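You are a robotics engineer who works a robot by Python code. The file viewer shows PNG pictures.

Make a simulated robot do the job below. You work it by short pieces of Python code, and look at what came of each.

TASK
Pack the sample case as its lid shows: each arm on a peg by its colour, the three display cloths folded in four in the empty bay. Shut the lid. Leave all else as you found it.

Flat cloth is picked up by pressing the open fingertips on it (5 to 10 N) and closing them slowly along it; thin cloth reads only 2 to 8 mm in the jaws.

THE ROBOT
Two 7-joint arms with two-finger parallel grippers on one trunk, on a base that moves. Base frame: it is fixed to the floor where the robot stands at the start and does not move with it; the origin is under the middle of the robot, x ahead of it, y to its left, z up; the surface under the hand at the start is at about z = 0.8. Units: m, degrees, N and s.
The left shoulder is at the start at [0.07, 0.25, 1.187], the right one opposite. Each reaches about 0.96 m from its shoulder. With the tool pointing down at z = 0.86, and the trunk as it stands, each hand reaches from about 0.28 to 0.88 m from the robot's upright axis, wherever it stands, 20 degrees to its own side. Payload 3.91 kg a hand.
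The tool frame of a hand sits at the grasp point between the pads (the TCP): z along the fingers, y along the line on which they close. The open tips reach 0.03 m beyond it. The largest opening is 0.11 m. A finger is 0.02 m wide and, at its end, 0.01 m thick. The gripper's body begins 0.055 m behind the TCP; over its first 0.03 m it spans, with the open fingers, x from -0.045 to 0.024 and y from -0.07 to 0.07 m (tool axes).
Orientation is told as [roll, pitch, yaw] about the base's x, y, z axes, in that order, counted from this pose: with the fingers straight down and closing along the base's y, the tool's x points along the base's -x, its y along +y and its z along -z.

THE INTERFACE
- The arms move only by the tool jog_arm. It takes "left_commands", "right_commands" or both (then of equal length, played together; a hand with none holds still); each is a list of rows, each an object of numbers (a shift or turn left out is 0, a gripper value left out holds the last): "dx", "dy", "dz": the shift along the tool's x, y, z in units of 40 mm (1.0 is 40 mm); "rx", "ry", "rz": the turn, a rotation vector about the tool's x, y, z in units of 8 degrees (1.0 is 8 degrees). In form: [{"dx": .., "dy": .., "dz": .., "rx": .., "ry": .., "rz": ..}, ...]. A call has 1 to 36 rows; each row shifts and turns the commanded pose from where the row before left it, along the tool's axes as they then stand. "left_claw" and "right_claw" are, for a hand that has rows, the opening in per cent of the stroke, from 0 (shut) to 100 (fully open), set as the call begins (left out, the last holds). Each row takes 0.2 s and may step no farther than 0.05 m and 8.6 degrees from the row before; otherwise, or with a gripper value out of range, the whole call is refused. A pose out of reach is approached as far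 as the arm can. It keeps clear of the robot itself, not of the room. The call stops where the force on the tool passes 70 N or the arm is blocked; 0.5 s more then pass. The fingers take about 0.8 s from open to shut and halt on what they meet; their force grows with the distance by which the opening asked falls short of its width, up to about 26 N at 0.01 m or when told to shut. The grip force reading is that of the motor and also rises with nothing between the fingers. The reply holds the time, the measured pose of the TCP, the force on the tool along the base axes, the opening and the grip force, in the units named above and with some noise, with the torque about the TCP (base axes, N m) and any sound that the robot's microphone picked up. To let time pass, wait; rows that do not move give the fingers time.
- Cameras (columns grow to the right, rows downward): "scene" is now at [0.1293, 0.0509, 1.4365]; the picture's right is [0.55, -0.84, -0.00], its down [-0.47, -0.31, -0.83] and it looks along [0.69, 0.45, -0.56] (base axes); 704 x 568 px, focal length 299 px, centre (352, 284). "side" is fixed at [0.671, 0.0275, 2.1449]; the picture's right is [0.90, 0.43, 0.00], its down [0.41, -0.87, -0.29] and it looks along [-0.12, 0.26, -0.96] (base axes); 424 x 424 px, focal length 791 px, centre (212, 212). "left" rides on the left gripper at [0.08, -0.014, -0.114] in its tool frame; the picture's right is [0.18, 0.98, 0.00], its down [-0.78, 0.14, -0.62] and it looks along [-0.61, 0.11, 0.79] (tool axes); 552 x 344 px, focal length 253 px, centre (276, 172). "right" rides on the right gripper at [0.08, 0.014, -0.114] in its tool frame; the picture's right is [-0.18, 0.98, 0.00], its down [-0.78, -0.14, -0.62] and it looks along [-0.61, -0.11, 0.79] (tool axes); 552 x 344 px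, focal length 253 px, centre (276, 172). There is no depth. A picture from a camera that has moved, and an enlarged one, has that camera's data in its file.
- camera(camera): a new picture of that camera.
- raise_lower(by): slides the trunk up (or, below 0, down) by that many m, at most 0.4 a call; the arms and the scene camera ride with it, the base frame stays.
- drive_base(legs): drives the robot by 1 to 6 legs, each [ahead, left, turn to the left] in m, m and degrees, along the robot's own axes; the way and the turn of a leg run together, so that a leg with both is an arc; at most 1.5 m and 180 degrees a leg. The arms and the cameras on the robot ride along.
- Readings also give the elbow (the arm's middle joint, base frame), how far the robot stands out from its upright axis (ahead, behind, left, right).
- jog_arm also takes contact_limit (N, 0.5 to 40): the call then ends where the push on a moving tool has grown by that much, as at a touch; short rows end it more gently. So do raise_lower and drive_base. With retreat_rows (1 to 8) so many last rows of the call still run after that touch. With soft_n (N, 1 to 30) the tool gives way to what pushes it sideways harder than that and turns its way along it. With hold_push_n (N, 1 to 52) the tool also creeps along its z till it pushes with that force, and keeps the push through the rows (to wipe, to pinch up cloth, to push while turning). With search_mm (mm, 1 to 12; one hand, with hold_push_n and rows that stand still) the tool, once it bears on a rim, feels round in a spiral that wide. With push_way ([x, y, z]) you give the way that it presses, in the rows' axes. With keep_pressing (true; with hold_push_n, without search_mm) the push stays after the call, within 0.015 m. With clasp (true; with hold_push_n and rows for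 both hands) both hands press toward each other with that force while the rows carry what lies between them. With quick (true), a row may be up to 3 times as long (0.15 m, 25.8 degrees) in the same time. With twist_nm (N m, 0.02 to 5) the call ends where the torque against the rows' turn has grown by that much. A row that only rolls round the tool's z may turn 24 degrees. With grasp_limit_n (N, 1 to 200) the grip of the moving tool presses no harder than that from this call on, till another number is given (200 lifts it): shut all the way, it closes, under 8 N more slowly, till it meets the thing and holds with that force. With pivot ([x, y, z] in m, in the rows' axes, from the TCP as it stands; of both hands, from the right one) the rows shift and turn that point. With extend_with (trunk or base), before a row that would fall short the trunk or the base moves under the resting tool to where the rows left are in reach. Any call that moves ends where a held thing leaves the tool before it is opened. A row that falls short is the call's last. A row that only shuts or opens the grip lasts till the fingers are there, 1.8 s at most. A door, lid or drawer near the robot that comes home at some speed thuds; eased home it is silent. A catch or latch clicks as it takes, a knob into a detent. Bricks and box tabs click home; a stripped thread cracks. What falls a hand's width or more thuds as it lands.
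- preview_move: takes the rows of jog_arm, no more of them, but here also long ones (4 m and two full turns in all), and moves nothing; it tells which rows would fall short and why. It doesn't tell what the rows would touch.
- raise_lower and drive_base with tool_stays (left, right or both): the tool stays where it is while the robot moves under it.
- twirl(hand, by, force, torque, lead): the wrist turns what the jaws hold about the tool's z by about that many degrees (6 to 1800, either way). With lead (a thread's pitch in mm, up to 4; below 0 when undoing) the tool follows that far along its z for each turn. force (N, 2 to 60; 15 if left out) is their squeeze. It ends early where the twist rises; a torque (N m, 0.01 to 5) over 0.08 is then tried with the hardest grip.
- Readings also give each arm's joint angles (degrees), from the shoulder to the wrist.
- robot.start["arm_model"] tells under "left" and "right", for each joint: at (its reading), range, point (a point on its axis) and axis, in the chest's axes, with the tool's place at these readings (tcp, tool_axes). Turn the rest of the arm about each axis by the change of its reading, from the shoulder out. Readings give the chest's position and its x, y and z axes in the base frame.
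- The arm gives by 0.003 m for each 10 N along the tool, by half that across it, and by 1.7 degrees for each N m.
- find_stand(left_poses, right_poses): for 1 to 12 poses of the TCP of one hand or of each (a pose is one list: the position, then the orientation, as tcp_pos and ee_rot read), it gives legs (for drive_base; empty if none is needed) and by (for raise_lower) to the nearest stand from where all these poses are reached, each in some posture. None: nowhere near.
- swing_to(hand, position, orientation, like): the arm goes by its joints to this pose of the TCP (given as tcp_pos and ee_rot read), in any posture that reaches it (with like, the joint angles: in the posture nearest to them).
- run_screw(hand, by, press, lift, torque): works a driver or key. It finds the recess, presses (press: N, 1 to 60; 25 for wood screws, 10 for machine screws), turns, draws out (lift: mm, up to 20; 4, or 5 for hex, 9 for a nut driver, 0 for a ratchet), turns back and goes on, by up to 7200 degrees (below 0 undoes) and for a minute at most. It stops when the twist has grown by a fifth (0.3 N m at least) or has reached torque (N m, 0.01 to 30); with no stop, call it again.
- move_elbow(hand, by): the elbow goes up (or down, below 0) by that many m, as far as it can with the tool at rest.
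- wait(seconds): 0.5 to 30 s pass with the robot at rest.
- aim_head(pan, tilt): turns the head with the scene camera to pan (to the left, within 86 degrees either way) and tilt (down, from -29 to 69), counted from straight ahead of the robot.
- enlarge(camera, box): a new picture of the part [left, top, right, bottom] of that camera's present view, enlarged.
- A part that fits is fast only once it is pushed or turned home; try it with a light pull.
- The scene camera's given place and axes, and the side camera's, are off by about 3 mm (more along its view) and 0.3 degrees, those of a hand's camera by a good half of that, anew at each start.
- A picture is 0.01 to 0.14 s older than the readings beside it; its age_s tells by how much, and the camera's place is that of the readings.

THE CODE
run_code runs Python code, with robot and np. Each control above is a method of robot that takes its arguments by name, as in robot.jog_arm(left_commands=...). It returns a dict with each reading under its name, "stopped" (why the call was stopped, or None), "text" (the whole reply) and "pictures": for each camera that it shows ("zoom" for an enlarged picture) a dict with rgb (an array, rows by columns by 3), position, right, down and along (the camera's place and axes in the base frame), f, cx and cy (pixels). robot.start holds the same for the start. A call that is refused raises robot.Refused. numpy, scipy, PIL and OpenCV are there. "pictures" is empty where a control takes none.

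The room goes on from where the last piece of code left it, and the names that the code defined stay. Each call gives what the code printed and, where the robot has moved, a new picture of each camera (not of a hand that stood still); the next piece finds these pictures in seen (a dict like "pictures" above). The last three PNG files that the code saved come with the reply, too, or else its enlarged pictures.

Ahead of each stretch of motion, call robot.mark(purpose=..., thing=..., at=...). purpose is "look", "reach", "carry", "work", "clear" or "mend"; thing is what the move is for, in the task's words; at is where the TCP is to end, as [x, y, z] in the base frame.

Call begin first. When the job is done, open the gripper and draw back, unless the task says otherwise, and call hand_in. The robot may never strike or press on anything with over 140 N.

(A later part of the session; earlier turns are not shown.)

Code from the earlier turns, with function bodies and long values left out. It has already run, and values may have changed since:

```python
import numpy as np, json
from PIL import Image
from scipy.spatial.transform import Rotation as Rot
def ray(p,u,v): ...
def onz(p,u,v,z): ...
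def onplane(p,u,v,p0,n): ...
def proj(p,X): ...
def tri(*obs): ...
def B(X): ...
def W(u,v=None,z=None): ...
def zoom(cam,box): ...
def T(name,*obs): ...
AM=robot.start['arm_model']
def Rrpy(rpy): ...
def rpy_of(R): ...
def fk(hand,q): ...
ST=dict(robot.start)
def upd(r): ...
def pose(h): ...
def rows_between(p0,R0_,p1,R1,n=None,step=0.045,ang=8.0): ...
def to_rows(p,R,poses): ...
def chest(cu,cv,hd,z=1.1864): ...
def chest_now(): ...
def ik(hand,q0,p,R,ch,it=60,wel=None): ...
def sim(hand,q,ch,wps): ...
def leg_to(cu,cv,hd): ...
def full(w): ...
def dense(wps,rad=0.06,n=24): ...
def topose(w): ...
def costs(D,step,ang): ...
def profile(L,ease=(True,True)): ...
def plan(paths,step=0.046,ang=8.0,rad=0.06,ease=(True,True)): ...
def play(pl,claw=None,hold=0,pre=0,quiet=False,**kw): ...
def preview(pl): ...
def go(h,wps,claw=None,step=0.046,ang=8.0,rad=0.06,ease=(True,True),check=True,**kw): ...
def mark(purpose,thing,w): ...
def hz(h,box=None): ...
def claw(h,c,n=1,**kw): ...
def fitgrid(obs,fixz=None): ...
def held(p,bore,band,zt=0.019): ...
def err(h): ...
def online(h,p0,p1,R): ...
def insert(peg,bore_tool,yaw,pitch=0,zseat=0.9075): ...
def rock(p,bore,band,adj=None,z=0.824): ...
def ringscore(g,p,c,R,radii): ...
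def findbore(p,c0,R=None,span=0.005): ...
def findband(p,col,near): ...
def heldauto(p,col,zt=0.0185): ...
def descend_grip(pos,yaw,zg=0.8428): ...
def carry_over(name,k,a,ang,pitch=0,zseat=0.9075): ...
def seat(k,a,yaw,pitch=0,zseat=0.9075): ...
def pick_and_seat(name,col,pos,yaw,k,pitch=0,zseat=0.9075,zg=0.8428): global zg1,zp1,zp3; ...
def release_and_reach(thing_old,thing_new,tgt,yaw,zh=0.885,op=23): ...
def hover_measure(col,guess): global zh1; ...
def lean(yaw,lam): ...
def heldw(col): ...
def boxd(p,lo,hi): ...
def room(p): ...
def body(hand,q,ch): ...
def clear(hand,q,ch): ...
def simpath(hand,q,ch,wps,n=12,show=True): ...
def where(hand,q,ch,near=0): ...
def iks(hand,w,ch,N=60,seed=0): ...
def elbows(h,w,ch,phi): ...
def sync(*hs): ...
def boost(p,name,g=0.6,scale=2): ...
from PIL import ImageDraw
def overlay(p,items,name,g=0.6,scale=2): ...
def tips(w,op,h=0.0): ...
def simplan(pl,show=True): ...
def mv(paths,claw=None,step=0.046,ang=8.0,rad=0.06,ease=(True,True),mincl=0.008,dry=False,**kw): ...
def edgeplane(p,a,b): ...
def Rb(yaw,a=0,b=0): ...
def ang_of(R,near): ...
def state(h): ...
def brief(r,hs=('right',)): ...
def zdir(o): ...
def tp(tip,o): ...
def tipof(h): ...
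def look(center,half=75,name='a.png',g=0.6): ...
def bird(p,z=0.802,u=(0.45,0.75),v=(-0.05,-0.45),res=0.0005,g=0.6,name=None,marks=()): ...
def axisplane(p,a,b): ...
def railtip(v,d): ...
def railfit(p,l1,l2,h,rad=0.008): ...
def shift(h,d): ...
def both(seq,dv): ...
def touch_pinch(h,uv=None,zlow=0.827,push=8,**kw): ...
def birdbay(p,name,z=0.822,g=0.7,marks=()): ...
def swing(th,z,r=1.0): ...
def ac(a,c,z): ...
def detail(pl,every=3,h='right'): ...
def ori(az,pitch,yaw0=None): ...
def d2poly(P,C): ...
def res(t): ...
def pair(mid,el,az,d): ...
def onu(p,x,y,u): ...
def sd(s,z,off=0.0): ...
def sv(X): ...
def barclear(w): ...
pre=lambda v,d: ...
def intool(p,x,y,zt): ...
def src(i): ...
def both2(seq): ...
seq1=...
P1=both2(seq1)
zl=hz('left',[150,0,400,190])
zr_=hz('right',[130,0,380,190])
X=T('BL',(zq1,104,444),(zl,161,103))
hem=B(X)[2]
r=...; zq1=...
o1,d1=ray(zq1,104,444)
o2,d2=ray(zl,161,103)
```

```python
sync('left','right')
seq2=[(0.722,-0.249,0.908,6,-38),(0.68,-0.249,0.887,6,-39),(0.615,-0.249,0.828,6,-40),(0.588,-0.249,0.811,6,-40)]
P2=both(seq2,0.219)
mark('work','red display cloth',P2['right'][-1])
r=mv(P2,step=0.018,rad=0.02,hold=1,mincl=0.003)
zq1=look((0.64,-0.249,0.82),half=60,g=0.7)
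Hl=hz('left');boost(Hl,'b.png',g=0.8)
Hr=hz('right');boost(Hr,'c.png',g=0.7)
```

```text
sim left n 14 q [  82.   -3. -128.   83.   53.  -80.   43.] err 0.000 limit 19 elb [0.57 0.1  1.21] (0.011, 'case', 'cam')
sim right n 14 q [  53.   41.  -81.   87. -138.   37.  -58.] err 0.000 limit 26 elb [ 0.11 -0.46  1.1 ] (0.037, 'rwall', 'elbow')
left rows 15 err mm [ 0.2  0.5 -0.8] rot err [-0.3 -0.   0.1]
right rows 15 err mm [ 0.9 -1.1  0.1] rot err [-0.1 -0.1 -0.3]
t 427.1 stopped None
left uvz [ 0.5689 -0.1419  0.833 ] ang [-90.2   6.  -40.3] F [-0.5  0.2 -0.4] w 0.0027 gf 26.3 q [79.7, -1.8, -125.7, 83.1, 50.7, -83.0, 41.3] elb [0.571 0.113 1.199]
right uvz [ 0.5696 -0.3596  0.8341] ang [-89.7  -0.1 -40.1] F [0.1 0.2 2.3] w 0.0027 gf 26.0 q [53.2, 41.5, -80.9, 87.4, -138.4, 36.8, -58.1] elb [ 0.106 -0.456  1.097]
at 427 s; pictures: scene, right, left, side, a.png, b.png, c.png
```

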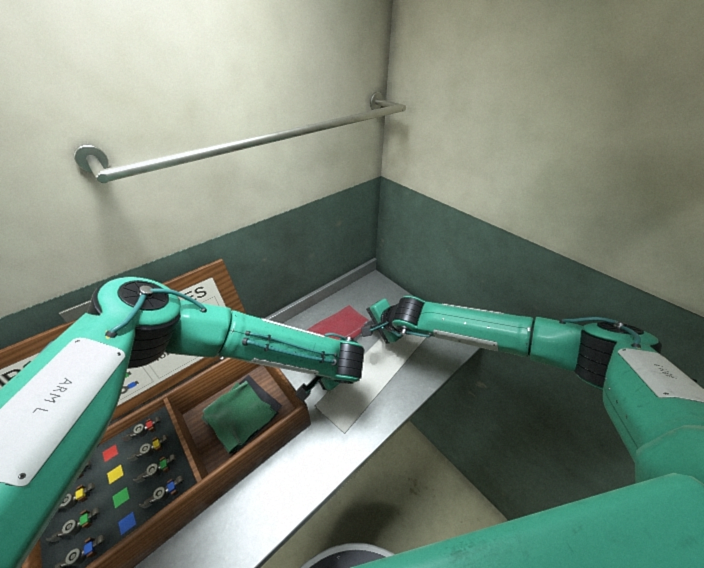

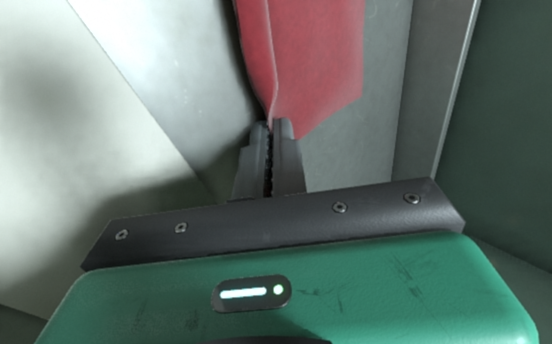

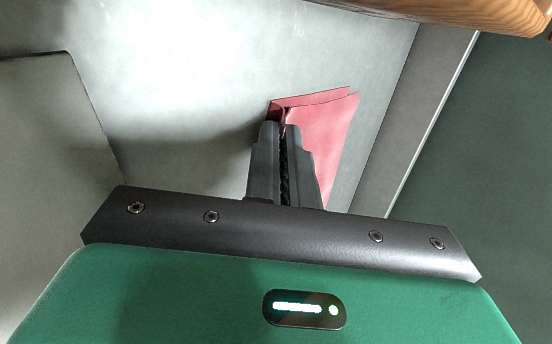

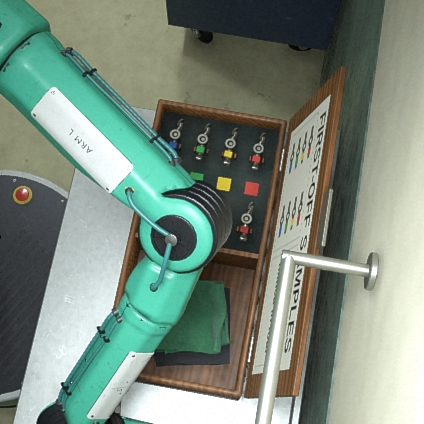

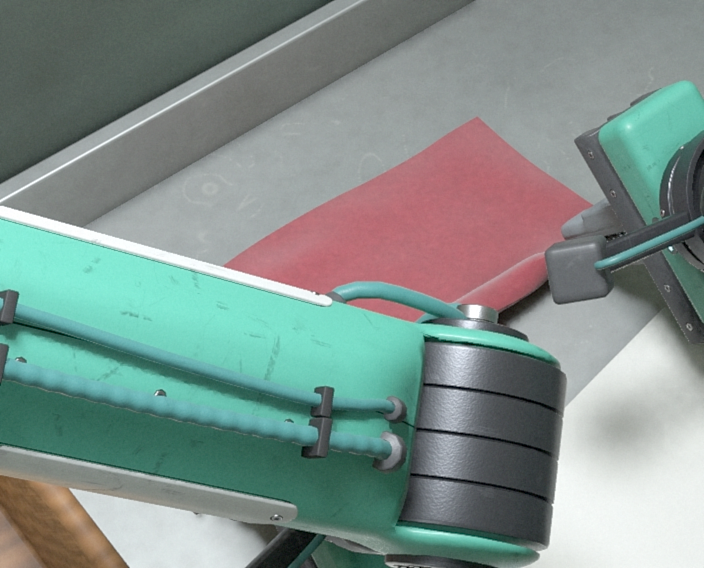

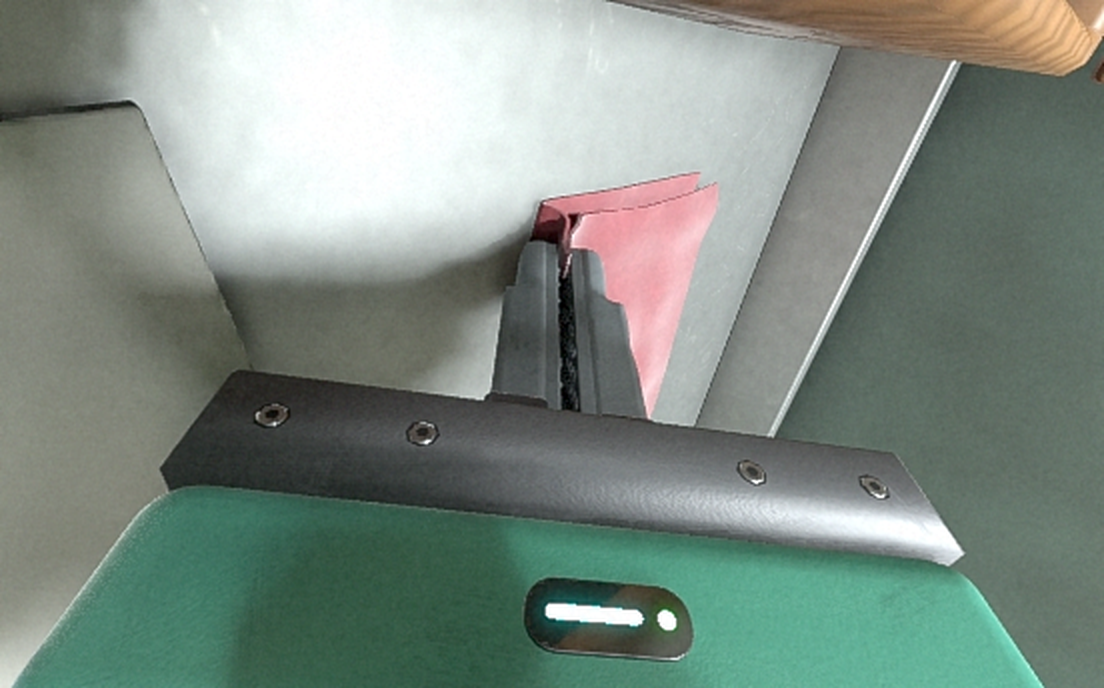

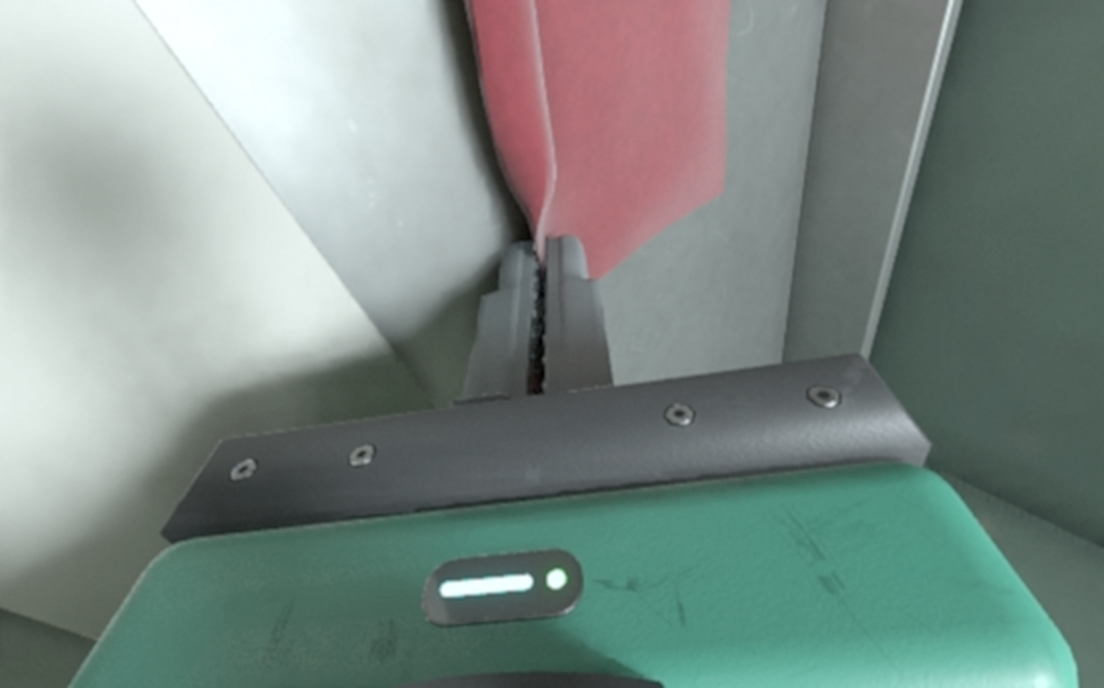

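```python
print(chest_now()); print([l for l in r['text'].split('\n') if l.startswith(('robot','stands','trunk','chest'))])
print([ (j['range']) for j in robot.start['arm_model']['left']['joints']] if 'joints' in robot.start['arm_model']['left'] else robot.start['arm_model']['left'].keys())
```

```text
(array([0.0287, 0.1456, 1.2813]), array([[ 0.9716,  0.2367,  0.0037],
       [-0.2367,  0.9716, -0.0022],
       [-0.0041,  0.0013,  1.    ]]))
['trunk travel left (down, up): [-0.717, 0.223]', 'robot x, y, heading: [0.0229, 0.1464, -13.6]', 'stands out: [0.71, 0.29, 0.32, 0.58]', 'chest position: [0.0287, 0.1456, 1.2813]', 'chest axes: [[0.9716, -0.2367, -0.0041], [0.2367, 0.9716, 0.0013], [0.0037, -0.0022, 1.0]]']
dict_keys(['at', 'range', 'point', 'axis', 'slides', 'tcp', 'tool_axes'])
at 427 s; pictures: none, as the robot has not moved
```

```python
HG=np.array([0.687,0.903])
def lidpt(th,e,n,v): 
    t=np.radians(th);p=HG+e*np.array([-np.cos(t),np.sin(t)])+n*np.array([np.sin(t),np.cos(t)]);return np.array([p[0],v,p[1]])
def oL(b,lam,yaw=-90):
    "closing axis in the u-z plane; lam>0: body toward +v"
    R=Rb(yaw,0,b);y=R[:,1];s=1 if yaw<0 else -1
    R2=Rot.from_rotvec(-s*np.radians(lam)*y).as_matrix()@R
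    return tuple(ang_of(R2,yaw))
print(zdir(oL(-30,30)),zdir(oL(-30,-30)))
def arc(lam,b0=-22,b1=-60,e=0.232,n=0.006,v=0.168,ths=np.linspace(104,0,9)):
    return [tp(lidpt(t,e,n,v),oL(b0+(b1-b0)*(104-t)/104,lam)) for t in ths]
ch=chest_now();LIDOPEN=False
for h,lams in (('left',(0,20,35)),('right',(-15,-30,-45))):
    for lam in lams:
        A=arc(lam);q=np.array(ST[h+'_joint angles']);s0=state(h)
        mid=(0.56,s0[1]*0.5+A[0][1]*0.5,1.2,*(0.5*s0[3:]+0.5*np.array(A[0][3:])))
        q=simpath(h,q,ch,[s0,mid,A[0]],show=False)
        print('---',h,lam,q.round());simpath(h,q,ch,A[::2])
LIDOPEN=True
```

```text
[ 0.433 -0.5   -0.75 ] [ 0.433  0.5   -0.75 ]
--- left 0 [ 112.   61. -109.  114.   78.  -82.   -9.]
[  0.63   0.17   1.16 -90.    -0.   -31.5 ] [ 114.   62. -110.  136.   68.  -89.   12.] err 0.000 elb [0.57 0.53 1.36] (0.023, 'bwall', 'body')
[  0.53   0.17   1.11 -90.    -0.   -41.  ] [ 107.   52. -115.  144.   53. -101.   38.] err 0.070 elb [0.61 0.47 1.35] (0.098, 'bwall', 'elbow')
[  0.46   0.17   1.03 -90.    -0.   -50.5 ] [  98.   21. -138.  144.   40. -115.   77.] err 0.093 elb [0.63 0.26 1.32] (0.064, 'bwall', 'elbow')
[  0.43   0.17   0.92 -90.     0.   -60.  ] [  83.   -3. -147.  140.   42. -115.  103.] err 0.075 elb [0.57 0.1  1.22] (0.055, 'rail', 'elbow')
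--- left 20 [ 110.   72. -108.  117.   81.  -63.  -19.]
[  0.63   0.18   1.16 -95.69 -21.01 -30.16] [ 112.   78. -108.  139.   64.  -68.    0.] err 0.000 elb [0.51 0.61 1.32] (0.02, 'bwall', 'body')
[  0.53   0.18   1.11 -97.54 -21.75 -39.2 ] [ 103.   77. -115.  144.   34.  -79.   21.] err 0.137 elb [0.52 0.61 1.3 ] (0.139, 'bwall', 'body')
[  0.46   0.18   1.03 -99.51 -22.74 -48.2 ] [  78.   57. -132.  144.  -11. -103.   37.] err 0.173 elb [0.59 0.5  1.22] (0.064, 'case', 'body')
[   0.43    0.18    0.92 -101.63  -24.01  -57.13] [  57.   42. -137.  143.  -34. -115.   41.] err 0.133 elb [0.58 0.43 1.1 ] (0.042, 'case', 'body')
--- left 35 [ 109.   79. -109.  116.   90.  -47.  -31.]
[   0.63    0.19    1.15 -100.16  -36.62  -27.33] [ 109.   88. -109.  139.   66.  -49.  -12.] err 0.000 elb [0.46 0.65 1.29] (0.014, 'bwall', 'body')
[   0.53    0.19    1.11 -103.45  -37.81  -35.43] [ 101.   93. -118.  144.   28.  -53.    8.] err 0.137 elb [0.43 0.67 1.27] (0.132, 'bwall', 'body')
[   0.46    0.19    1.03 -106.92  -39.38  -43.39] [  80.   78. -139.  144.  -29.  -71.   32.] err 0.174 elb [0.51 0.62 1.25] (0.05, 'case', 'body')
[   0.43    0.19    0.92 -110.63  -41.38  -51.18] [  57.   56. -140.  142.  -52.  -92.   41.] err 0.134 elb [0.56 0.51 1.14] (0.033, 'case', 'body')
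--- right -15 [  85.  -23.  -74.   53. -110.   76.  -47.]
[  0.63   0.16   1.16 -85.75  15.77 -30.75] [  82.  -11.  -78.   89. -121.   77.  -25.] err 0.000 elb [ 0.39 -0.22  1.23] (0.004, 'rail', 'fore')
[  0.53   0.16   1.11 -84.36  16.33 -39.99] [  78.   -5.  -87.  111. -139.   80.   -8.] err 0.000 elb [ 0.37 -0.25  1.2 ] (0.116, 'rail', 'body')
[  0.46   0.16   1.03 -82.89  17.09 -49.21] [  70.   -3. -102.  121. -164.   83.    3.] err 0.000 elb [ 0.35 -0.26  1.14] (0.144, 'case', 'body')
[  0.43   0.16   0.92 -81.31  18.07 -58.39] [  92.  -23. -139.  117. -164.   82.   55.] err 0.089 elb [ 0.4  -0.14  1.28] (0.075, 'case', 'motor')
--- right -30 [  80.  -18.  -70.   56. -101.   68.  -55.]
[  0.63   0.15   1.15 -81.36  31.44 -28.45] [  77.   -5.  -75.   91. -115.   65.  -34.] err 0.000 elb [ 0.37 -0.25  1.2 ] (-0.012, 'rail', 'fore')
[  0.53   0.15   1.11 -78.56  32.49 -36.92] [  70.    2.  -82.  113. -137.   65.  -19.] err 0.000 elb [ 0.34 -0.29  1.15] (0.107, 'rail', 'fore')
[  0.46   0.15   1.03 -75.6   33.89 -45.3 ] [  58.    7.  -93.  123. -164.   64.  -13.] err 0.003 elb [ 0.29 -0.3   1.07] (0.133, 'case', 'body')
[  0.43   0.15   0.92 -72.41  35.69 -53.54] [ -32.  -23.  -36.  117. -164.   55. -132.] err 0.071 elb [-0.08  0.11  0.97] (0.068, 'case', 'motor')
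--- right -45 [ 76. -15. -67.  55. -90.  62. -67.]
[  0.63   0.15   1.15 -76.67  46.9  -24.51] [  72.   -2.  -72.   89. -104.   55.  -48.] err 0.000 elb [ 0.35 -0.27  1.16] (0.009, 'bwall', 'body')
[  0.53   0.15   1.11 -72.39  48.28 -31.68] [  64.    7.  -78.  111. -126.   51.  -35.] err 0.000 elb [ 0.31 -0.32  1.11] (0.102, 'rail', 'fore')
[  0.46   0.15   1.02 -67.89  50.09 -38.65] [  49.   13.  -84.  120. -152.   46.  -33.] err 0.000 elb [ 0.23 -0.32  1.02] (0.116, 'case', 'body')
[  0.44   0.15   0.92 -63.1   52.38 -45.36] [  26.   17.  -80.  114. -164.   32.  -54.] err 0.000 elb [ 0.11 -0.29  0.93] (0.045, 'case', 'motor')
at 427 s; pictures: none, as the robot has not moved
```

```python
LIDOPEN=False
for h,lams,b1s in (('left',(0,-15),(-30,)),('right',(0,-15,-30),(-30,-42))):
  for b1 in b1s:
    for lam in lams:
        A=arc(lam,b0=-30,b1=b1);q=np.array(ST[h+'_joint angles']);s0=state(h)
        mid=(0.56,s0[1]*0.5+A[0][1]*0.5,1.2,*(0.5*s0[3:]+0.5*np.array(A[0][3:])))
        q=simpath(h,q,ch,[s0,mid,A[0]],show=False)
        print('---',h,lam,b1,q.round());simpath(h,q,ch,A[::2])
LIDOPEN=True
print(AM['right']['range'])
```

```text
--- left 0 -30 [ 114.   62. -113.  119.   69.  -80.   -3.]
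[  0.63   0.17   1.16 -90.    -0.   -30.  ] [ 116.   62. -112.  135.   70.  -88.   11.] err 0.000 elb [0.57 0.53 1.37] (0.037, 'bwall', 'body')
[  0.53   0.17   1.12 -90.    -0.   -30.  ] [ 111.   56. -113.  144.   65.  -92.   31.] err 0.037 elb [0.59 0.5  1.36] (0.113, 'bwall', 'elbow')
[  0.47   0.17   1.04 -90.    -0.   -30.  ] [  98.   45. -121.  144.   49.  -97.   51.] err 0.085 elb [0.63 0.42 1.31] (0.076, 'bwall', 'elbow')
[  0.44   0.17   0.93 -90.    -0.   -30.  ] [  82.   36. -131.  144.   31.  -98.   60.] err 0.082 elb [0.63 0.36 1.22] (0.068, 'bwall', 'elbow')
--- left -15 -30 [ 114.   52. -115.  114.   71.  -93.    2.]
[  0.63   0.16   1.16 -85.96  15.69 -29.29] [ 116.   51. -113.  130.   75. -100.   17.] err 0.000 elb [0.6  0.47 1.39] (0.022, 'rail', 'fore')
[  0.53   0.16   1.11 -85.96  15.69 -29.29] [ 111.   44. -114.  142.   76. -102.   37.] err 0.000 elb [0.62 0.42 1.38] (0.089, 'bwall', 'elbow')
[  0.47   0.16   1.04 -85.96  15.69 -29.29] [  98.   33. -119.  144.   68. -103.   57.] err 0.017 elb [0.64 0.34 1.32] (0.065, 'bwall', 'elbow')
[  0.44   0.16   0.93 -85.96  15.69 -29.29] [  85.   26. -129.  140.   53. -102.   65.] err 0.015 elb [0.64 0.29 1.24] (0.063, 'bwall', 'elbow')
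--- right 0 -30 [  89.  -23.  -83.   56. -119.   78.  -35.]
[  0.63   0.17   1.16 -90.    -0.   -30.  ] [  93.  -17.  -86.   82. -116.   84.  -18.] err 0.028 elb [ 0.4  -0.18  1.3 ] (0.028, 'bwall', 'body')
[  0.53   0.17   1.12 -90.    -0.   -30.  ] [  90.  -14.  -90.  101. -120.   88.   -3.] err 0.000 elb [ 0.4  -0.2   1.28] (0.128, 'rail', 'body')
[  0.47   0.17   1.04 -90.    -0.   -30.  ] [  84.  -14.  -99.  110. -128.   89.    8.] err 0.000 elb [ 0.39 -0.2   1.24] (0.174, 'case', 'body')
[  0.44   0.17   0.93 -90.    -0.   -30.  ] [  76.  -15. -111.  109. -138.   84.   14.] err 0.000 elb [ 0.38 -0.19  1.18] (0.098, 'case', 'motor')
--- right -15 -30 [  82.  -20.  -74.   62. -119.   72.  -43.]
[  0.63   0.16   1.16 -85.96  15.69 -29.29] [  80.  -12.  -76.   88. -122.   80.  -27.] err 0.000 elb [ 0.39 -0.21  1.22] (0.023, 'rail', 'fore')
[  0.53   0.16   1.11 -85.96  15.69 -29.29] [  75.   -7.  -81.  106. -128.   84.  -14.] err 0.000 elb [ 0.37 -0.24  1.18] (0.112, 'rail', 'fore')
[  0.47   0.16   1.04 -85.96  15.69 -29.29] [  68.   -4.  -90.  115. -138.   84.   -6.] err 0.000 elb [ 0.35 -0.25  1.13] (0.168, 'case', 'body')
[  0.44   0.16   0.93 -85.96  15.69 -29.29] [  60.   -1. -101.  114. -150.   77.   -3.] err 0.000 elb [ 0.32 -0.26  1.08] (0.086, 'case', 'motor')
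--- right -30 -30 [  78.  -15.  -71.   64. -108.   63.  -52.]
[  0.63   0.15   1.15 -81.79  31.3  -27.11] [  76.   -6.  -74.   90. -114.   67.  -35.] err 0.000 elb [ 0.37 -0.25  1.19] (0.01, 'rail', 'fore')
[  0.54   0.15   1.11 -81.79  31.3  -27.11] [  71.    0.  -79.  108. -123.   69.  -22.] err 0.000 elb [ 0.35 -0.28  1.16] (0.1, 'rail', 'fore')
[  0.47   0.15   1.03 -81.79  31.3  -27.11] [  63.    4.  -87.  117. -136.   68.  -15.] err 0.000 elb [ 0.31 -0.3   1.1 ] (0.156, 'case', 'body')
[  0.44   0.15   0.93 -81.79  31.3  -27.11] [  54.    8.  -95.  115. -148.   61.  -15.] err 0.000 elb [ 0.27 -0.3   1.04] (0.069, 'case', 'motor')
--- right 0 -42 [  89.  -23.  -83.   56. -119.   78.  -35.]
[  0.63   0.17   1.16 -90.     0.   -33.  ] [  92.  -17.  -87.   85. -120.   83.  -16.] err 0.026 elb [ 0.4  -0.18  1.3 ] (0.028, 'bwall', 'body')
[  0.53   0.17   1.11 -90.    -0.   -36.  ] [  90.  -14.  -92.  104. -127.   88.    1.] err 0.000 elb [ 0.39 -0.2   1.28] (0.133, 'rail', 'body')
[  0.46   0.17   1.03 -90.     0.   -39.  ] [  84.  -15. -103.  114. -138.   91.   14.] err 0.000 elb [ 0.39 -0.19  1.24] (0.165, 'case', 'body')
[  0.43   0.17   0.93 -90.    -0.   -42.  ] [  76.  -17. -117.  111. -152.   88.   22.] err 0.000 elb [ 0.39 -0.18  1.18] (0.097, 'case', 'motor')
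--- right -15 -42 [  82.  -20.  -74.   62. -119.   72.  -43.]
[  0.63   0.16   1.16 -85.53  15.85 -32.21] [  80.  -11.  -77.   90. -125.   79.  -26.] err 0.000 elb [ 0.39 -0.22  1.22] (0.023, 'rail', 'fore')
[  0.53   0.16   1.11 -85.1   16.01 -35.13] [  75.   -6.  -83.  109. -134.   83.  -12.] err 0.000 elb [ 0.37 -0.25  1.18] (0.118, 'rail', 'body')
[  0.46   0.16   1.03 -84.66  16.2  -38.05] [  68.   -3.  -94.  119. -149.   83.   -3.] err 0.000 elb [ 0.35 -0.26  1.13] (0.158, 'case', 'body')
[  0.44   0.16   0.93 -84.21  16.4  -40.96] [  66.   -3. -111.  116. -164.   76.    9.] err 0.001 elb [ 0.34 -0.26  1.11] (0.086, 'case', 'motor')
--- right -30 -42 [  78.  -15.  -71.   64. -108.   63.  -52.]
[  0.63   0.15   1.15 -80.92  31.59 -29.8 ] [  76.   -5.  -75.   91. -118.   65.  -34.] err 0.000 elb [ 0.37 -0.25  1.19] (0.01, 'rail', 'fore')
[  0.53   0.15   1.11 -80.05  31.9  -32.48] [  70.    1.  -80.  111. -131.   67.  -21.] err 0.000 elb [ 0.34 -0.29  1.15] (0.11, 'rail', 'fore')
[  0.46   0.15   1.03 -79.16  32.25 -35.15] [  61.    5.  -89.  120. -148.   67.  -14.] err 0.000 elb [ 0.3  -0.3   1.09] (0.146, 'case', 'body')
[  0.44   0.15   0.93 -78.25  32.62 -37.81] [  49.   10.  -96.  117. -164.   59.  -16.] err 0.010 elb [ 0.24 -0.3   1.02] (0.069, 'case', 'motor')
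[[-66.0, 170.0], [-23.0, 147.0], [-147.0, 147.0], [2.0, 144.0], [-164.0, 164.0], [-115.0, 115.0], [-172.0, 172.0]]
at 427 s; pictures: none, as the robot has not moved
```

```python
print('lower L',B(onz(Hl,348.5,86.5,0.802)),'top L',B(onz(Hl,359,91.5,0.804)),'top R',B(onz(Hr,362,95,0.803)),B(onz(zq1,477,117,0.803)),'fold L',B(onz(Hl,270,100,0.803)))
sync('left','right')
paths={'left':[tp((0.553,-0.139,0.828),(-90,6,-38)),tp((0.54,-0.132,0.90),(-90,4,-30)),tp((0.53,-0.06,1.06),(-85,0,-22)),(0.52,0.22,1.17,-60,0,-10),(0.50,0.47,1.18,-30,0,0)],
       'right':[tp((0.553,-0.358,0.828),(-90,0,-36)),tp((0.565,-0.35,0.885),(-72,0,-15)),tp((0.60,-0.305,0.90),(-38,0,-3)),tp((0.622,-0.268,0.885),(-10,0,0)),tp((0.630,-0.255,0.850),(0,0,0))]}
pl=mv(paths,step=0.04,rad=0.03,dry=True);detail(pl,3);detail(pl,3,'left')
```

```text
lower L [ 0.6656 -0.1139  0.802 ] top L [ 0.6806 -0.1183  0.804 ] top R [ 0.6964 -0.3767  0.803 ] [ 0.6992 -0.3825  0.803 ] fold L [ 0.5822 -0.117   0.803 ]
sim left n 29 q [ 115.  119.  -87.  138.  101. -115.   20.] err 0.017 limit 0 elb [0.27 0.71 1.21] (0.02, 'case', 'cam')
sim right n 29 q [  74.   15.  -95.   64. -100.   75. -158.] err 0.000 limit 14 elb [ 0.29 -0.37  1.17] (0.02, 'rwall', 'elbow')
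PREVIEW left hand would fall short: row 22, 23, 24 (row 22: joint 4 at its end (1 is at the shoulder); short by 0.024 m and 3.0 degrees; another posture of the arm reaches the last pose; with extend_with the robot looks for a place from which the rows are in reach)
0 [ 0.554 -0.359  0.843] [-90.  -0. -38.] [  54.   43.  -81.   90. -137.   39.  -58.] arms 0.045 wrist cam {'rwall': (0.03, 'elbow')}
3 [ 0.551 -0.352  0.895] [-77.   0. -21.] [  67.   41.  -87.   90. -117.   59.  -77.] arms 0.051 wrist cam {'rwall': (0.022, 'elbow')}
6 [ 0.576 -0.329  0.921] [-56.   0.  -9.] [  74.   32.  -90.   82. -107.   71. -100.] arms 0.054 motor cam {}
9 [ 0.579 -0.326  0.922] [-54.   0.  -9.] [  74.   32.  -90.   82. -106.   71. -102.] arms 0.122 motor cam {}
12 [ 0.603 -0.297  0.925] [-32.   0.  -3.] [  76.   24.  -92.   74. -101.   77. -125.] arms 0.154 motor cam {}
15 [ 0.61  -0.286  0.922] [-24.   0.  -2.] [  76.   22.  -93.   72. -100.   77. -133.] arms 0.248 motor cam {}
18 [ 0.61  -0.286  0.922] [-24.   0.  -2.] [  76.   22.  -93.   72. -100.   77. -133.] arms 0.364 upper upper {}
21 [ 0.625 -0.264  0.901] [-7.  0. -0.] [  75.   17.  -94.   67. -100.   77. -150.] arms 0.364 upper upper {}
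24 [ 0.629 -0.257  0.886] [-2.  0.  0.] [  74.   16.  -95.   64. -100.   75. -156.] arms 0.364 upper upper {}
27 [ 0.63  -0.255  0.881] [-0.  0.  0.] [  74.   15.  -95.   64. -100.   75. -157.] arms 0.364 upper upper {}
28 [ 0.63  -0.255  0.88 ] [0. 0. 0.] [  74.   15.  -95.   64. -100.   75. -158.] arms 0.364 upper upper {}
0 [ 0.553 -0.142  0.842] [-90.   6. -39.] [  80.   -2. -125.   85.   52.  -84.   42.] arms 0.045 cam wrist {'case': (0.02, 'cam')}
3 [ 0.528 -0.136  0.907] [-90.   5. -32.] [  86.    3. -118.   95.   59.  -85.   41.] arms 0.051 cam wrist {}
6 [ 0.524 -0.122  0.952] [-89.   3. -29.] [  90.    7. -114.  102.   63.  -86.   40.] arms 0.054 cam motor {}
9 [ 0.52  -0.073  1.059] [-86.   1. -23.] [  98.   18. -106.  115.   73.  -89.   41.] arms 0.122 cam motor {}
12 [ 0.519 -0.045  1.09 ] [-84.   0. -21.] [ 101.   23. -103.  120.   76.  -90.   42.] arms 0.154 cam motor {}
15 [0.519 0.046 1.119] [-76.   0. -17.] [ 103.   38. -101.  132.   81.  -90.   46.] arms 0.248 cam motor {}
18 [0.52  0.16  1.152] [-65.   0. -13.] [108.  60. -98. 142.  90. -92.  44.] arms 0.364 upper upper {}
21 [0.519 0.236 1.17 ] [-58.   0.  -9.] [112.  76. -96. 144.  96. -95.  39.] arms 0.364 upper upper {}
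24 [0.51  0.35  1.175] [-44.   0.  -5.] [ 115.  100.  -93.  144.  101. -104.   31.] arms 0.364 upper upper {}
27 [0.501 0.456 1.179] [-32.   0.  -1.] [ 116.  117.  -89.  140.  101. -114.   21.] arms 0.364 upper upper {}
28 [0.5  0.47 1.18] [-30.   0.   0.] [ 115.  119.  -87.  138.  101. -115.   20.] arms 0.364 upper upper {}
at 427 s; pictures: scene, side
```

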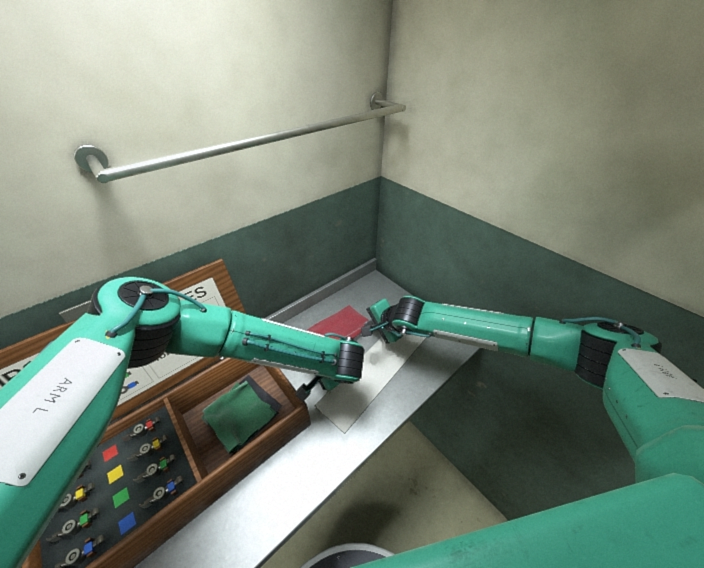

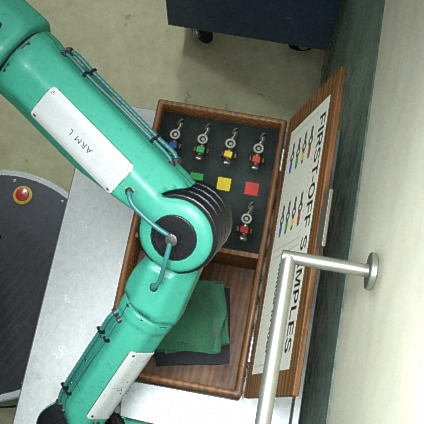

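```python
P3=both([(0.574,-0.249,0.812,6,-40)],0.220)
mark('work','red display cloth',P3['right'][-1])
r=mv(P3,step=0.007,mincl=0.003,ease=(False,False))
Hl=hz('left',[200,50,400,175]);boost(Hl,'b.png',g=0.8)
Hr=hz('right',[200,30,400,155]);boost(Hr,'c.png',g=0.7)
zq1=look((0.64,-0.29,0.82),half=50,g=0.7)
paths={'left':[tp((0.540,-0.139,0.828),(-90,6,-38)),tp((0.535,-0.132,0.90),(-90,4,-30)),tp((0.55,-0.06,1.06),(-88,0,-22)),(0.585,0.2,1.17,-82,0,-10),(0.60,0.44,1.21,-75,0,-5)],
       'right':[tp((0.540,-0.358,0.828),(-90,0,-36)),tp((0.56,-0.345,0.885),(-72,0,-15)),tp((0.595,-0.305,0.90),(-38,0,-3)),tp((0.614,-0.268,0.885),(-10,0,0)),tp((0.622,-0.255,0.850),(0,0,0))]}
pl=mv(paths,step=0.04,rad=0.03,dry=True);detail(pl,4,'left')
```

```text
sim left n 3 q [  79.   -2. -125.   84.   51.  -84.   42.] err 0.000 limit 21 elb [0.57 0.11 1.2 ] (0.011, 'case', 'cam')
sim right n 3 q [  52.   43.  -81.   89. -139.   37.  -57.] err 0.000 limit 25 elb [ 0.1  -0.46  1.1 ] (0.033, 'rwall', 'elbow')
left rows 3 err mm [-0.1 -0.2 -0. ] rot err [-0.3 -0.   0.1]
right rows 3 err mm [ 0.6 -0.2 -0.1] rot err [ 0.  -0.3  0.1]
t 428.2 stopped None
left uvz [ 0.5547 -0.1421  0.8348] ang [-90.2   6.  -40.3] F [-0.6  0.2 -0.5] w 0.0027 gf 25.9 q [79.5, -2.4, -125.3, 84.4, 50.7, -84.5, 42.5] elb [0.568 0.109 1.198]
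right uvz [ 0.5553 -0.3592  0.8349] ang [-90.2  -0.4 -40. ] F [0.  0.  1.9] w 0.0027 gf 25.9 q [52.1, 43.2, -80.4, 90.0, -140.1, 37.4, -56.4] elb [ 0.093 -0.46   1.097]
sim left n 29 q [ 119.  104.  -93.  127.   96. -111.  -23.] err 0.000 limit 4 elb [0.37 0.7  1.24] (0.025, 'case', 'cam')
sim right n 29 q [  74.   16.  -95.   66. -101.   75. -157.] err 0.000 limit 15 elb [ 0.29 -0.38  1.17] (0.017, 'rwall', 'elbow')
0 [ 0.539 -0.142  0.843] [-90.   6. -39.] [  80.   -2. -124.   86.   52.  -85.   43.] arms 0.045 cam wrist {'case': (0.025, 'cam')}
4 [ 0.521 -0.132  0.923] [-90.   4. -31.] [  87.    4. -116.   98.   60.  -86.   41.] arms 0.050 cam wrist {}
8 [ 0.531 -0.092  1.017] [-89.   2. -25.] [  95.   14. -109.  110.   68.  -87.   38.] arms 0.082 cam motor {}
12 [ 0.54  -0.05   1.088] [-88.   0. -22.] [ 101.   24. -104.  117.   76.  -88.   35.] arms 0.146 cam motor {}
16 [0.561 0.066 1.128] [-85.   0. -16.] [ 105.   44. -102.  129.   83.  -88.   27.] arms 0.266 fore motor {}
20 [0.583 0.191 1.167] [-82.   0. -10.] [ 111.   67. -100.  134.   92.  -92.   12.] arms 0.364 upper upper {}
24 [0.593 0.323 1.19 ] [-78.   0.  -7.] [ 116.   90.  -98.  134.   96. -101.   -6.] arms 0.364 upper upper {}
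28 [0.6  0.44 1.21] [-75.   0.  -5.] [ 119.  104.  -93.  127.   96. -111.  -23.] arms 0.364 upper upper {}
at 428 s; pictures: scene, right, left, side, b.png, c.png, a.png
```

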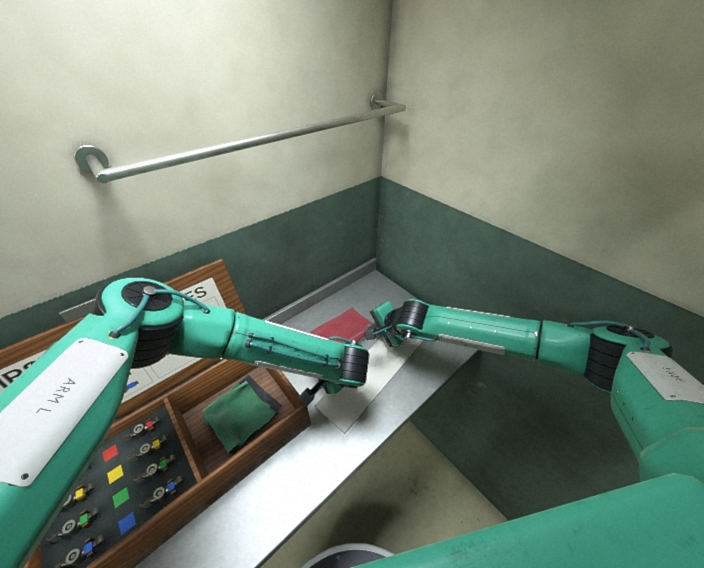

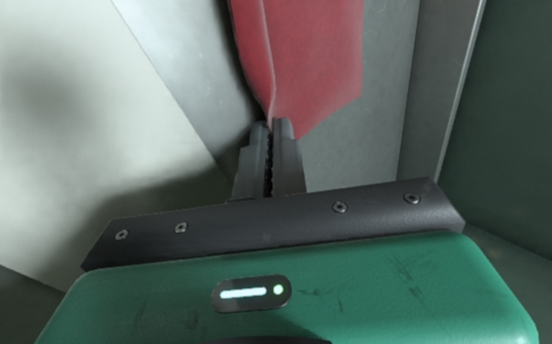

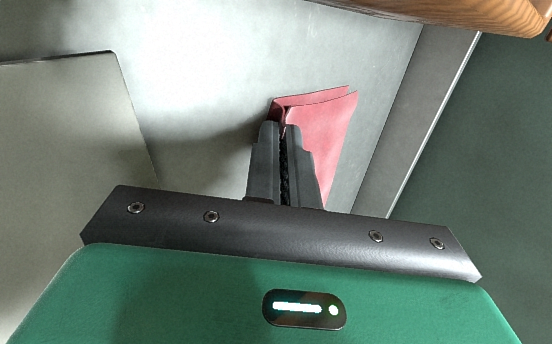

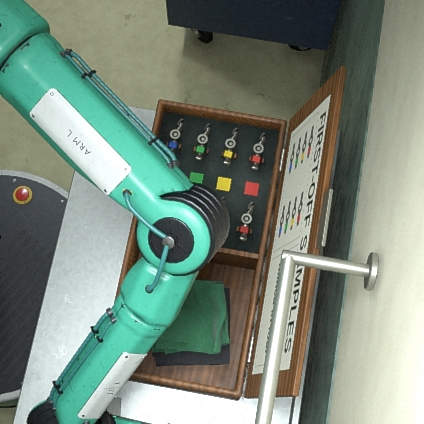

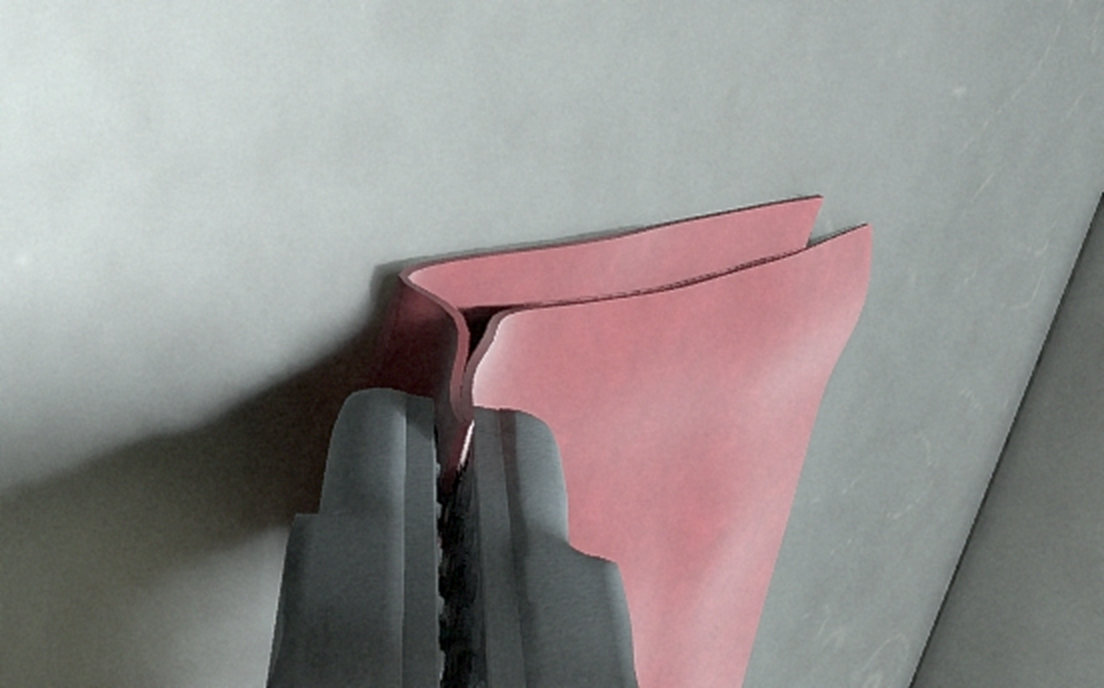

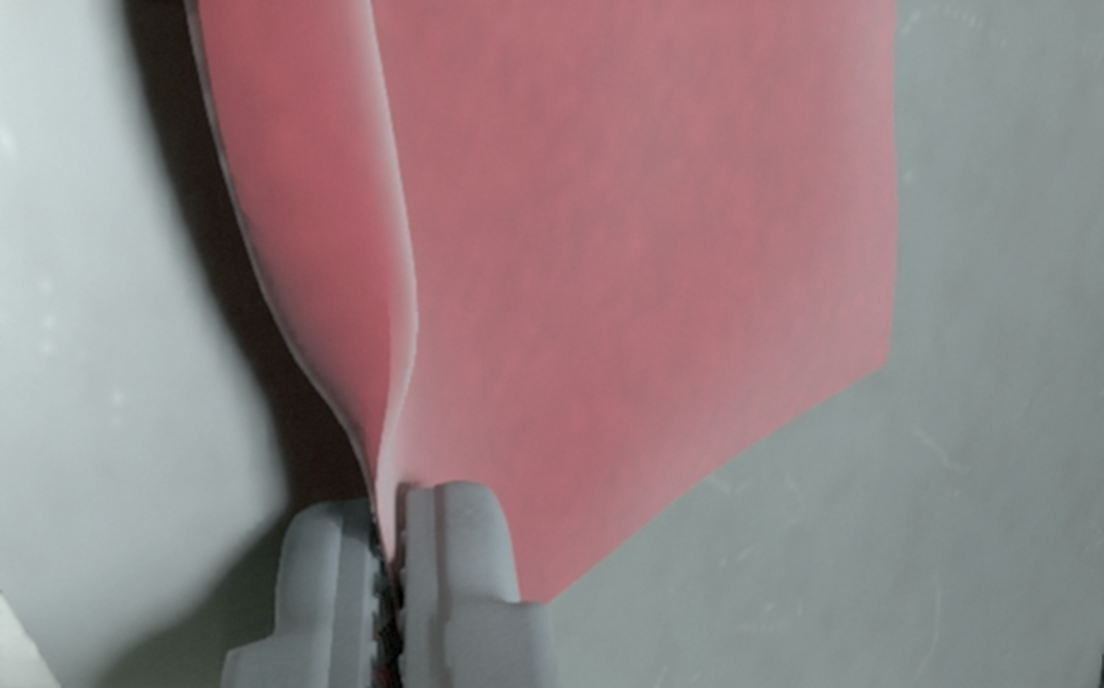

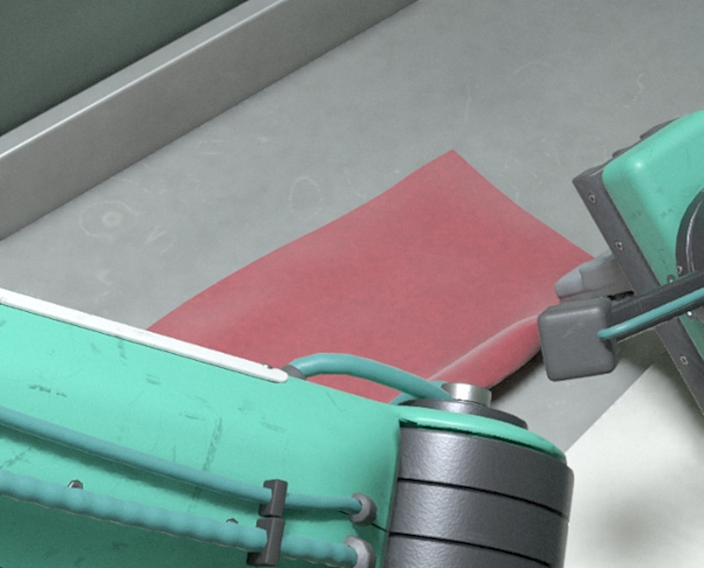

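```python
p0=robot.start['pictures']['scene'];im=Image.fromarray((255*(p0['rgb']/255.)**0.7).astype(np.uint8)).resize((1408,1136),Image.LANCZOS);d=ImageDraw.Draw(im)
for X in [(0.37,0.70,1.24),(0.6,0.44,1.21),(0.6,0.46,1.42),(0.37,0.78,1.16)]:
    x,y=proj(p0,W(*X))[0]*2;d.ellipse([x-6,y-6,x+6,y+6],outline=(255,0,255),width=3);print(x,y)
im.save('a.png')
```

```text
-26.593134190660408 465.0422305682482
448.9998503883235 435.95523211101636
367.01097841970375 188.07730156542198
-21.74294973848623 535.7901111140003
at 428 s; pictures: a.png
```

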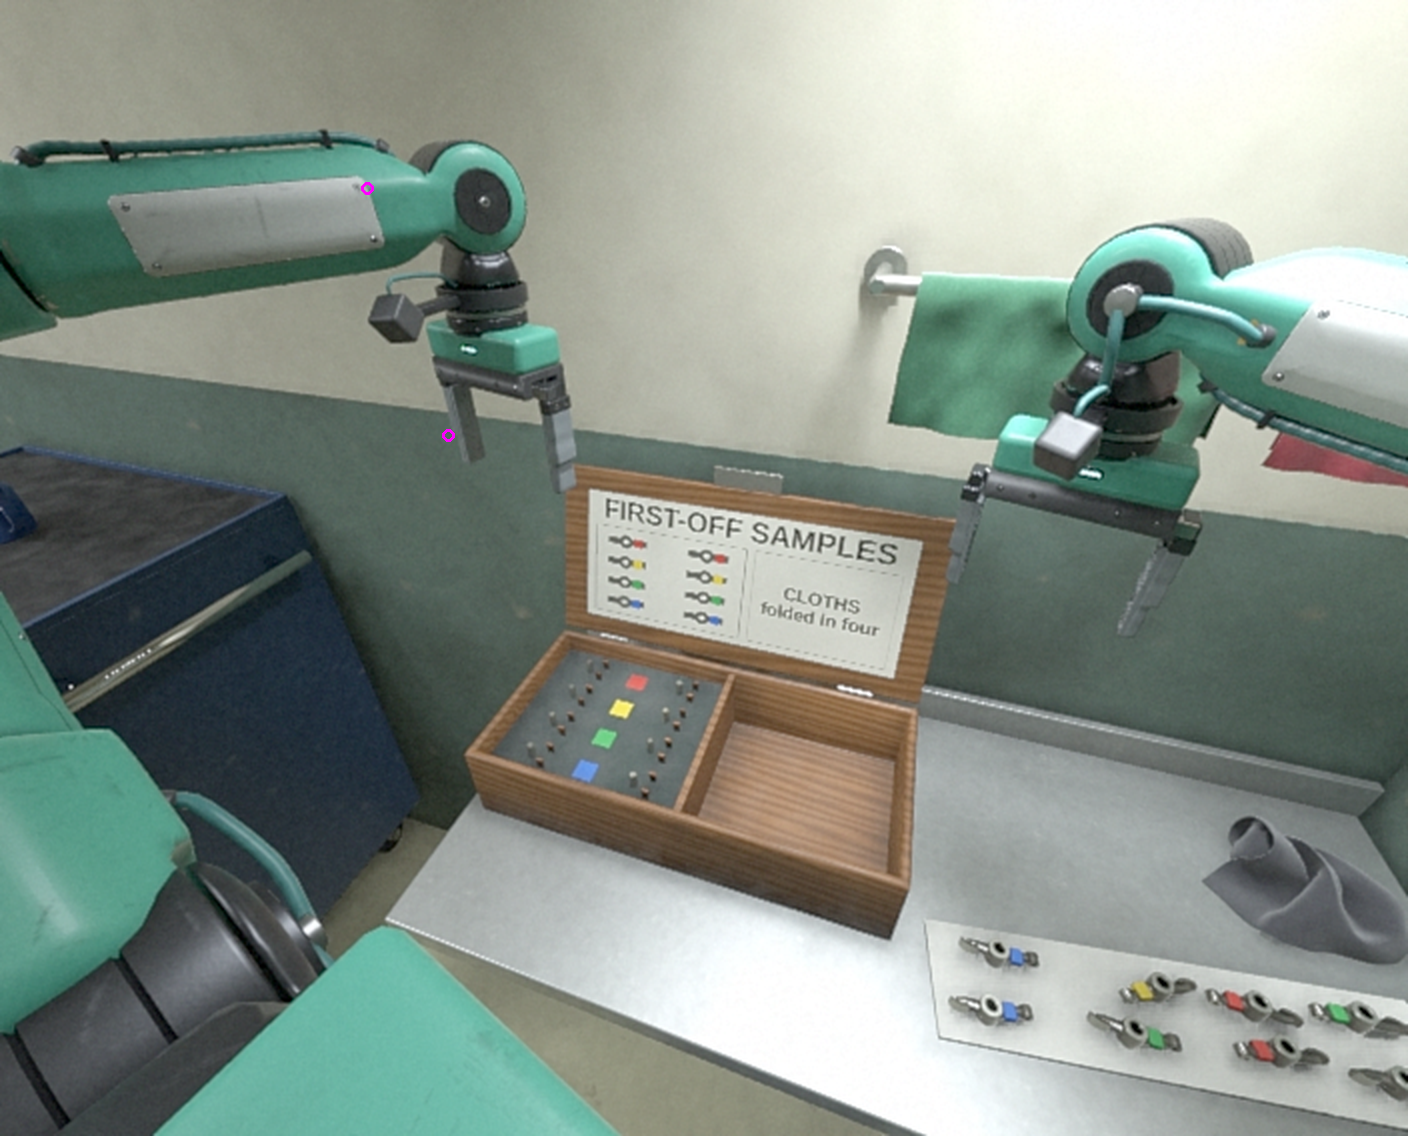

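```python
mark('clear','red display cloth',paths['right'][1])
r=mv(both([(0.572,-0.249,0.816,6,-40)],0.220),claw={'left':15,'right':18},hold=1,quiet=True,mincl=0.003)
pl=mv(paths,step=0.04,rad=0.03,dry=True)
k=5
r=play({h:w[:k] for h,w in pl.items()},quiet=True)
if not r['stopped']:
    mark('reach','red display cloth',paths['right'][-1])
    r=play({h:w[k:] for h,w in pl.items()},claw={'left':60,'right':52})
zq1=look((0.62,-0.249,0.81),half=60,g=0.7)
Hr=hz('right');bird(Hr,z=0.804,name='b.png',g=0.8,u=(0.48,0.74),v=(-0.07,-0.43),res=0.0004);bird(zq1,z=0.804,name='c.png',g=0.8,u=(0.48,0.74),v=(-0.07,-0.43),res=0.0004)
```

```text
sim left n 1 q [  80.   -2. -125.   85.   51.  -84.   42.] err 0.000 limit 21 elb [0.57 0.11 1.2 ] (0.016, 'case', 'cam')
sim right n 1 q [  52.   43.  -81.   90. -139.   37.  -57.] err 0.000 limit 25 elb [ 0.09 -0.46  1.1 ] (0.031, 'rwall', 'elbow')
sim left n 29 q [ 119.  104.  -93.  127.   96. -111.  -23.] err 0.000 limit 4 elb [0.37 0.7  1.24] (0.029, 'case', 'cam')
sim right n 29 q [  74.   16.  -95.   66. -101.   75. -157.] err 0.000 limit 15 elb [ 0.29 -0.38  1.17] (0.017, 'rwall', 'elbow')
left rows 24 err mm [-1.3 -1.1 -0.5] rot err [ 0.  -0.1  0. ]
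right rows 24 err mm [ 1.  -1.2  0.7] rot err [ 0.  -0.2  0.2]
t 436.2 stopped None
left uvz [0.5987 0.4389 1.2095] ang [-75.   -0.1  -5. ] F [-0.7  0.5 -0.6] w 0.0654 gf 0.0 q [116.3, 103.9, -89.7, 127.9, 97.1, -111.0, -21.9] elb [0.367 0.703 1.246]
right uvz [ 0.623  -0.2562  0.8807] ang [-0.2 -0.  -0.2] F [0.3 0.  0.2] w 0.0578 gf 0.1 q [73.8, 17.3, -94.6, 67.1, -101.1, 75.1, -156.3] elb [ 0.284 -0.38   1.17 ]
at 436 s; pictures: scene, right, left, side, a.png, b.png, c.png
```

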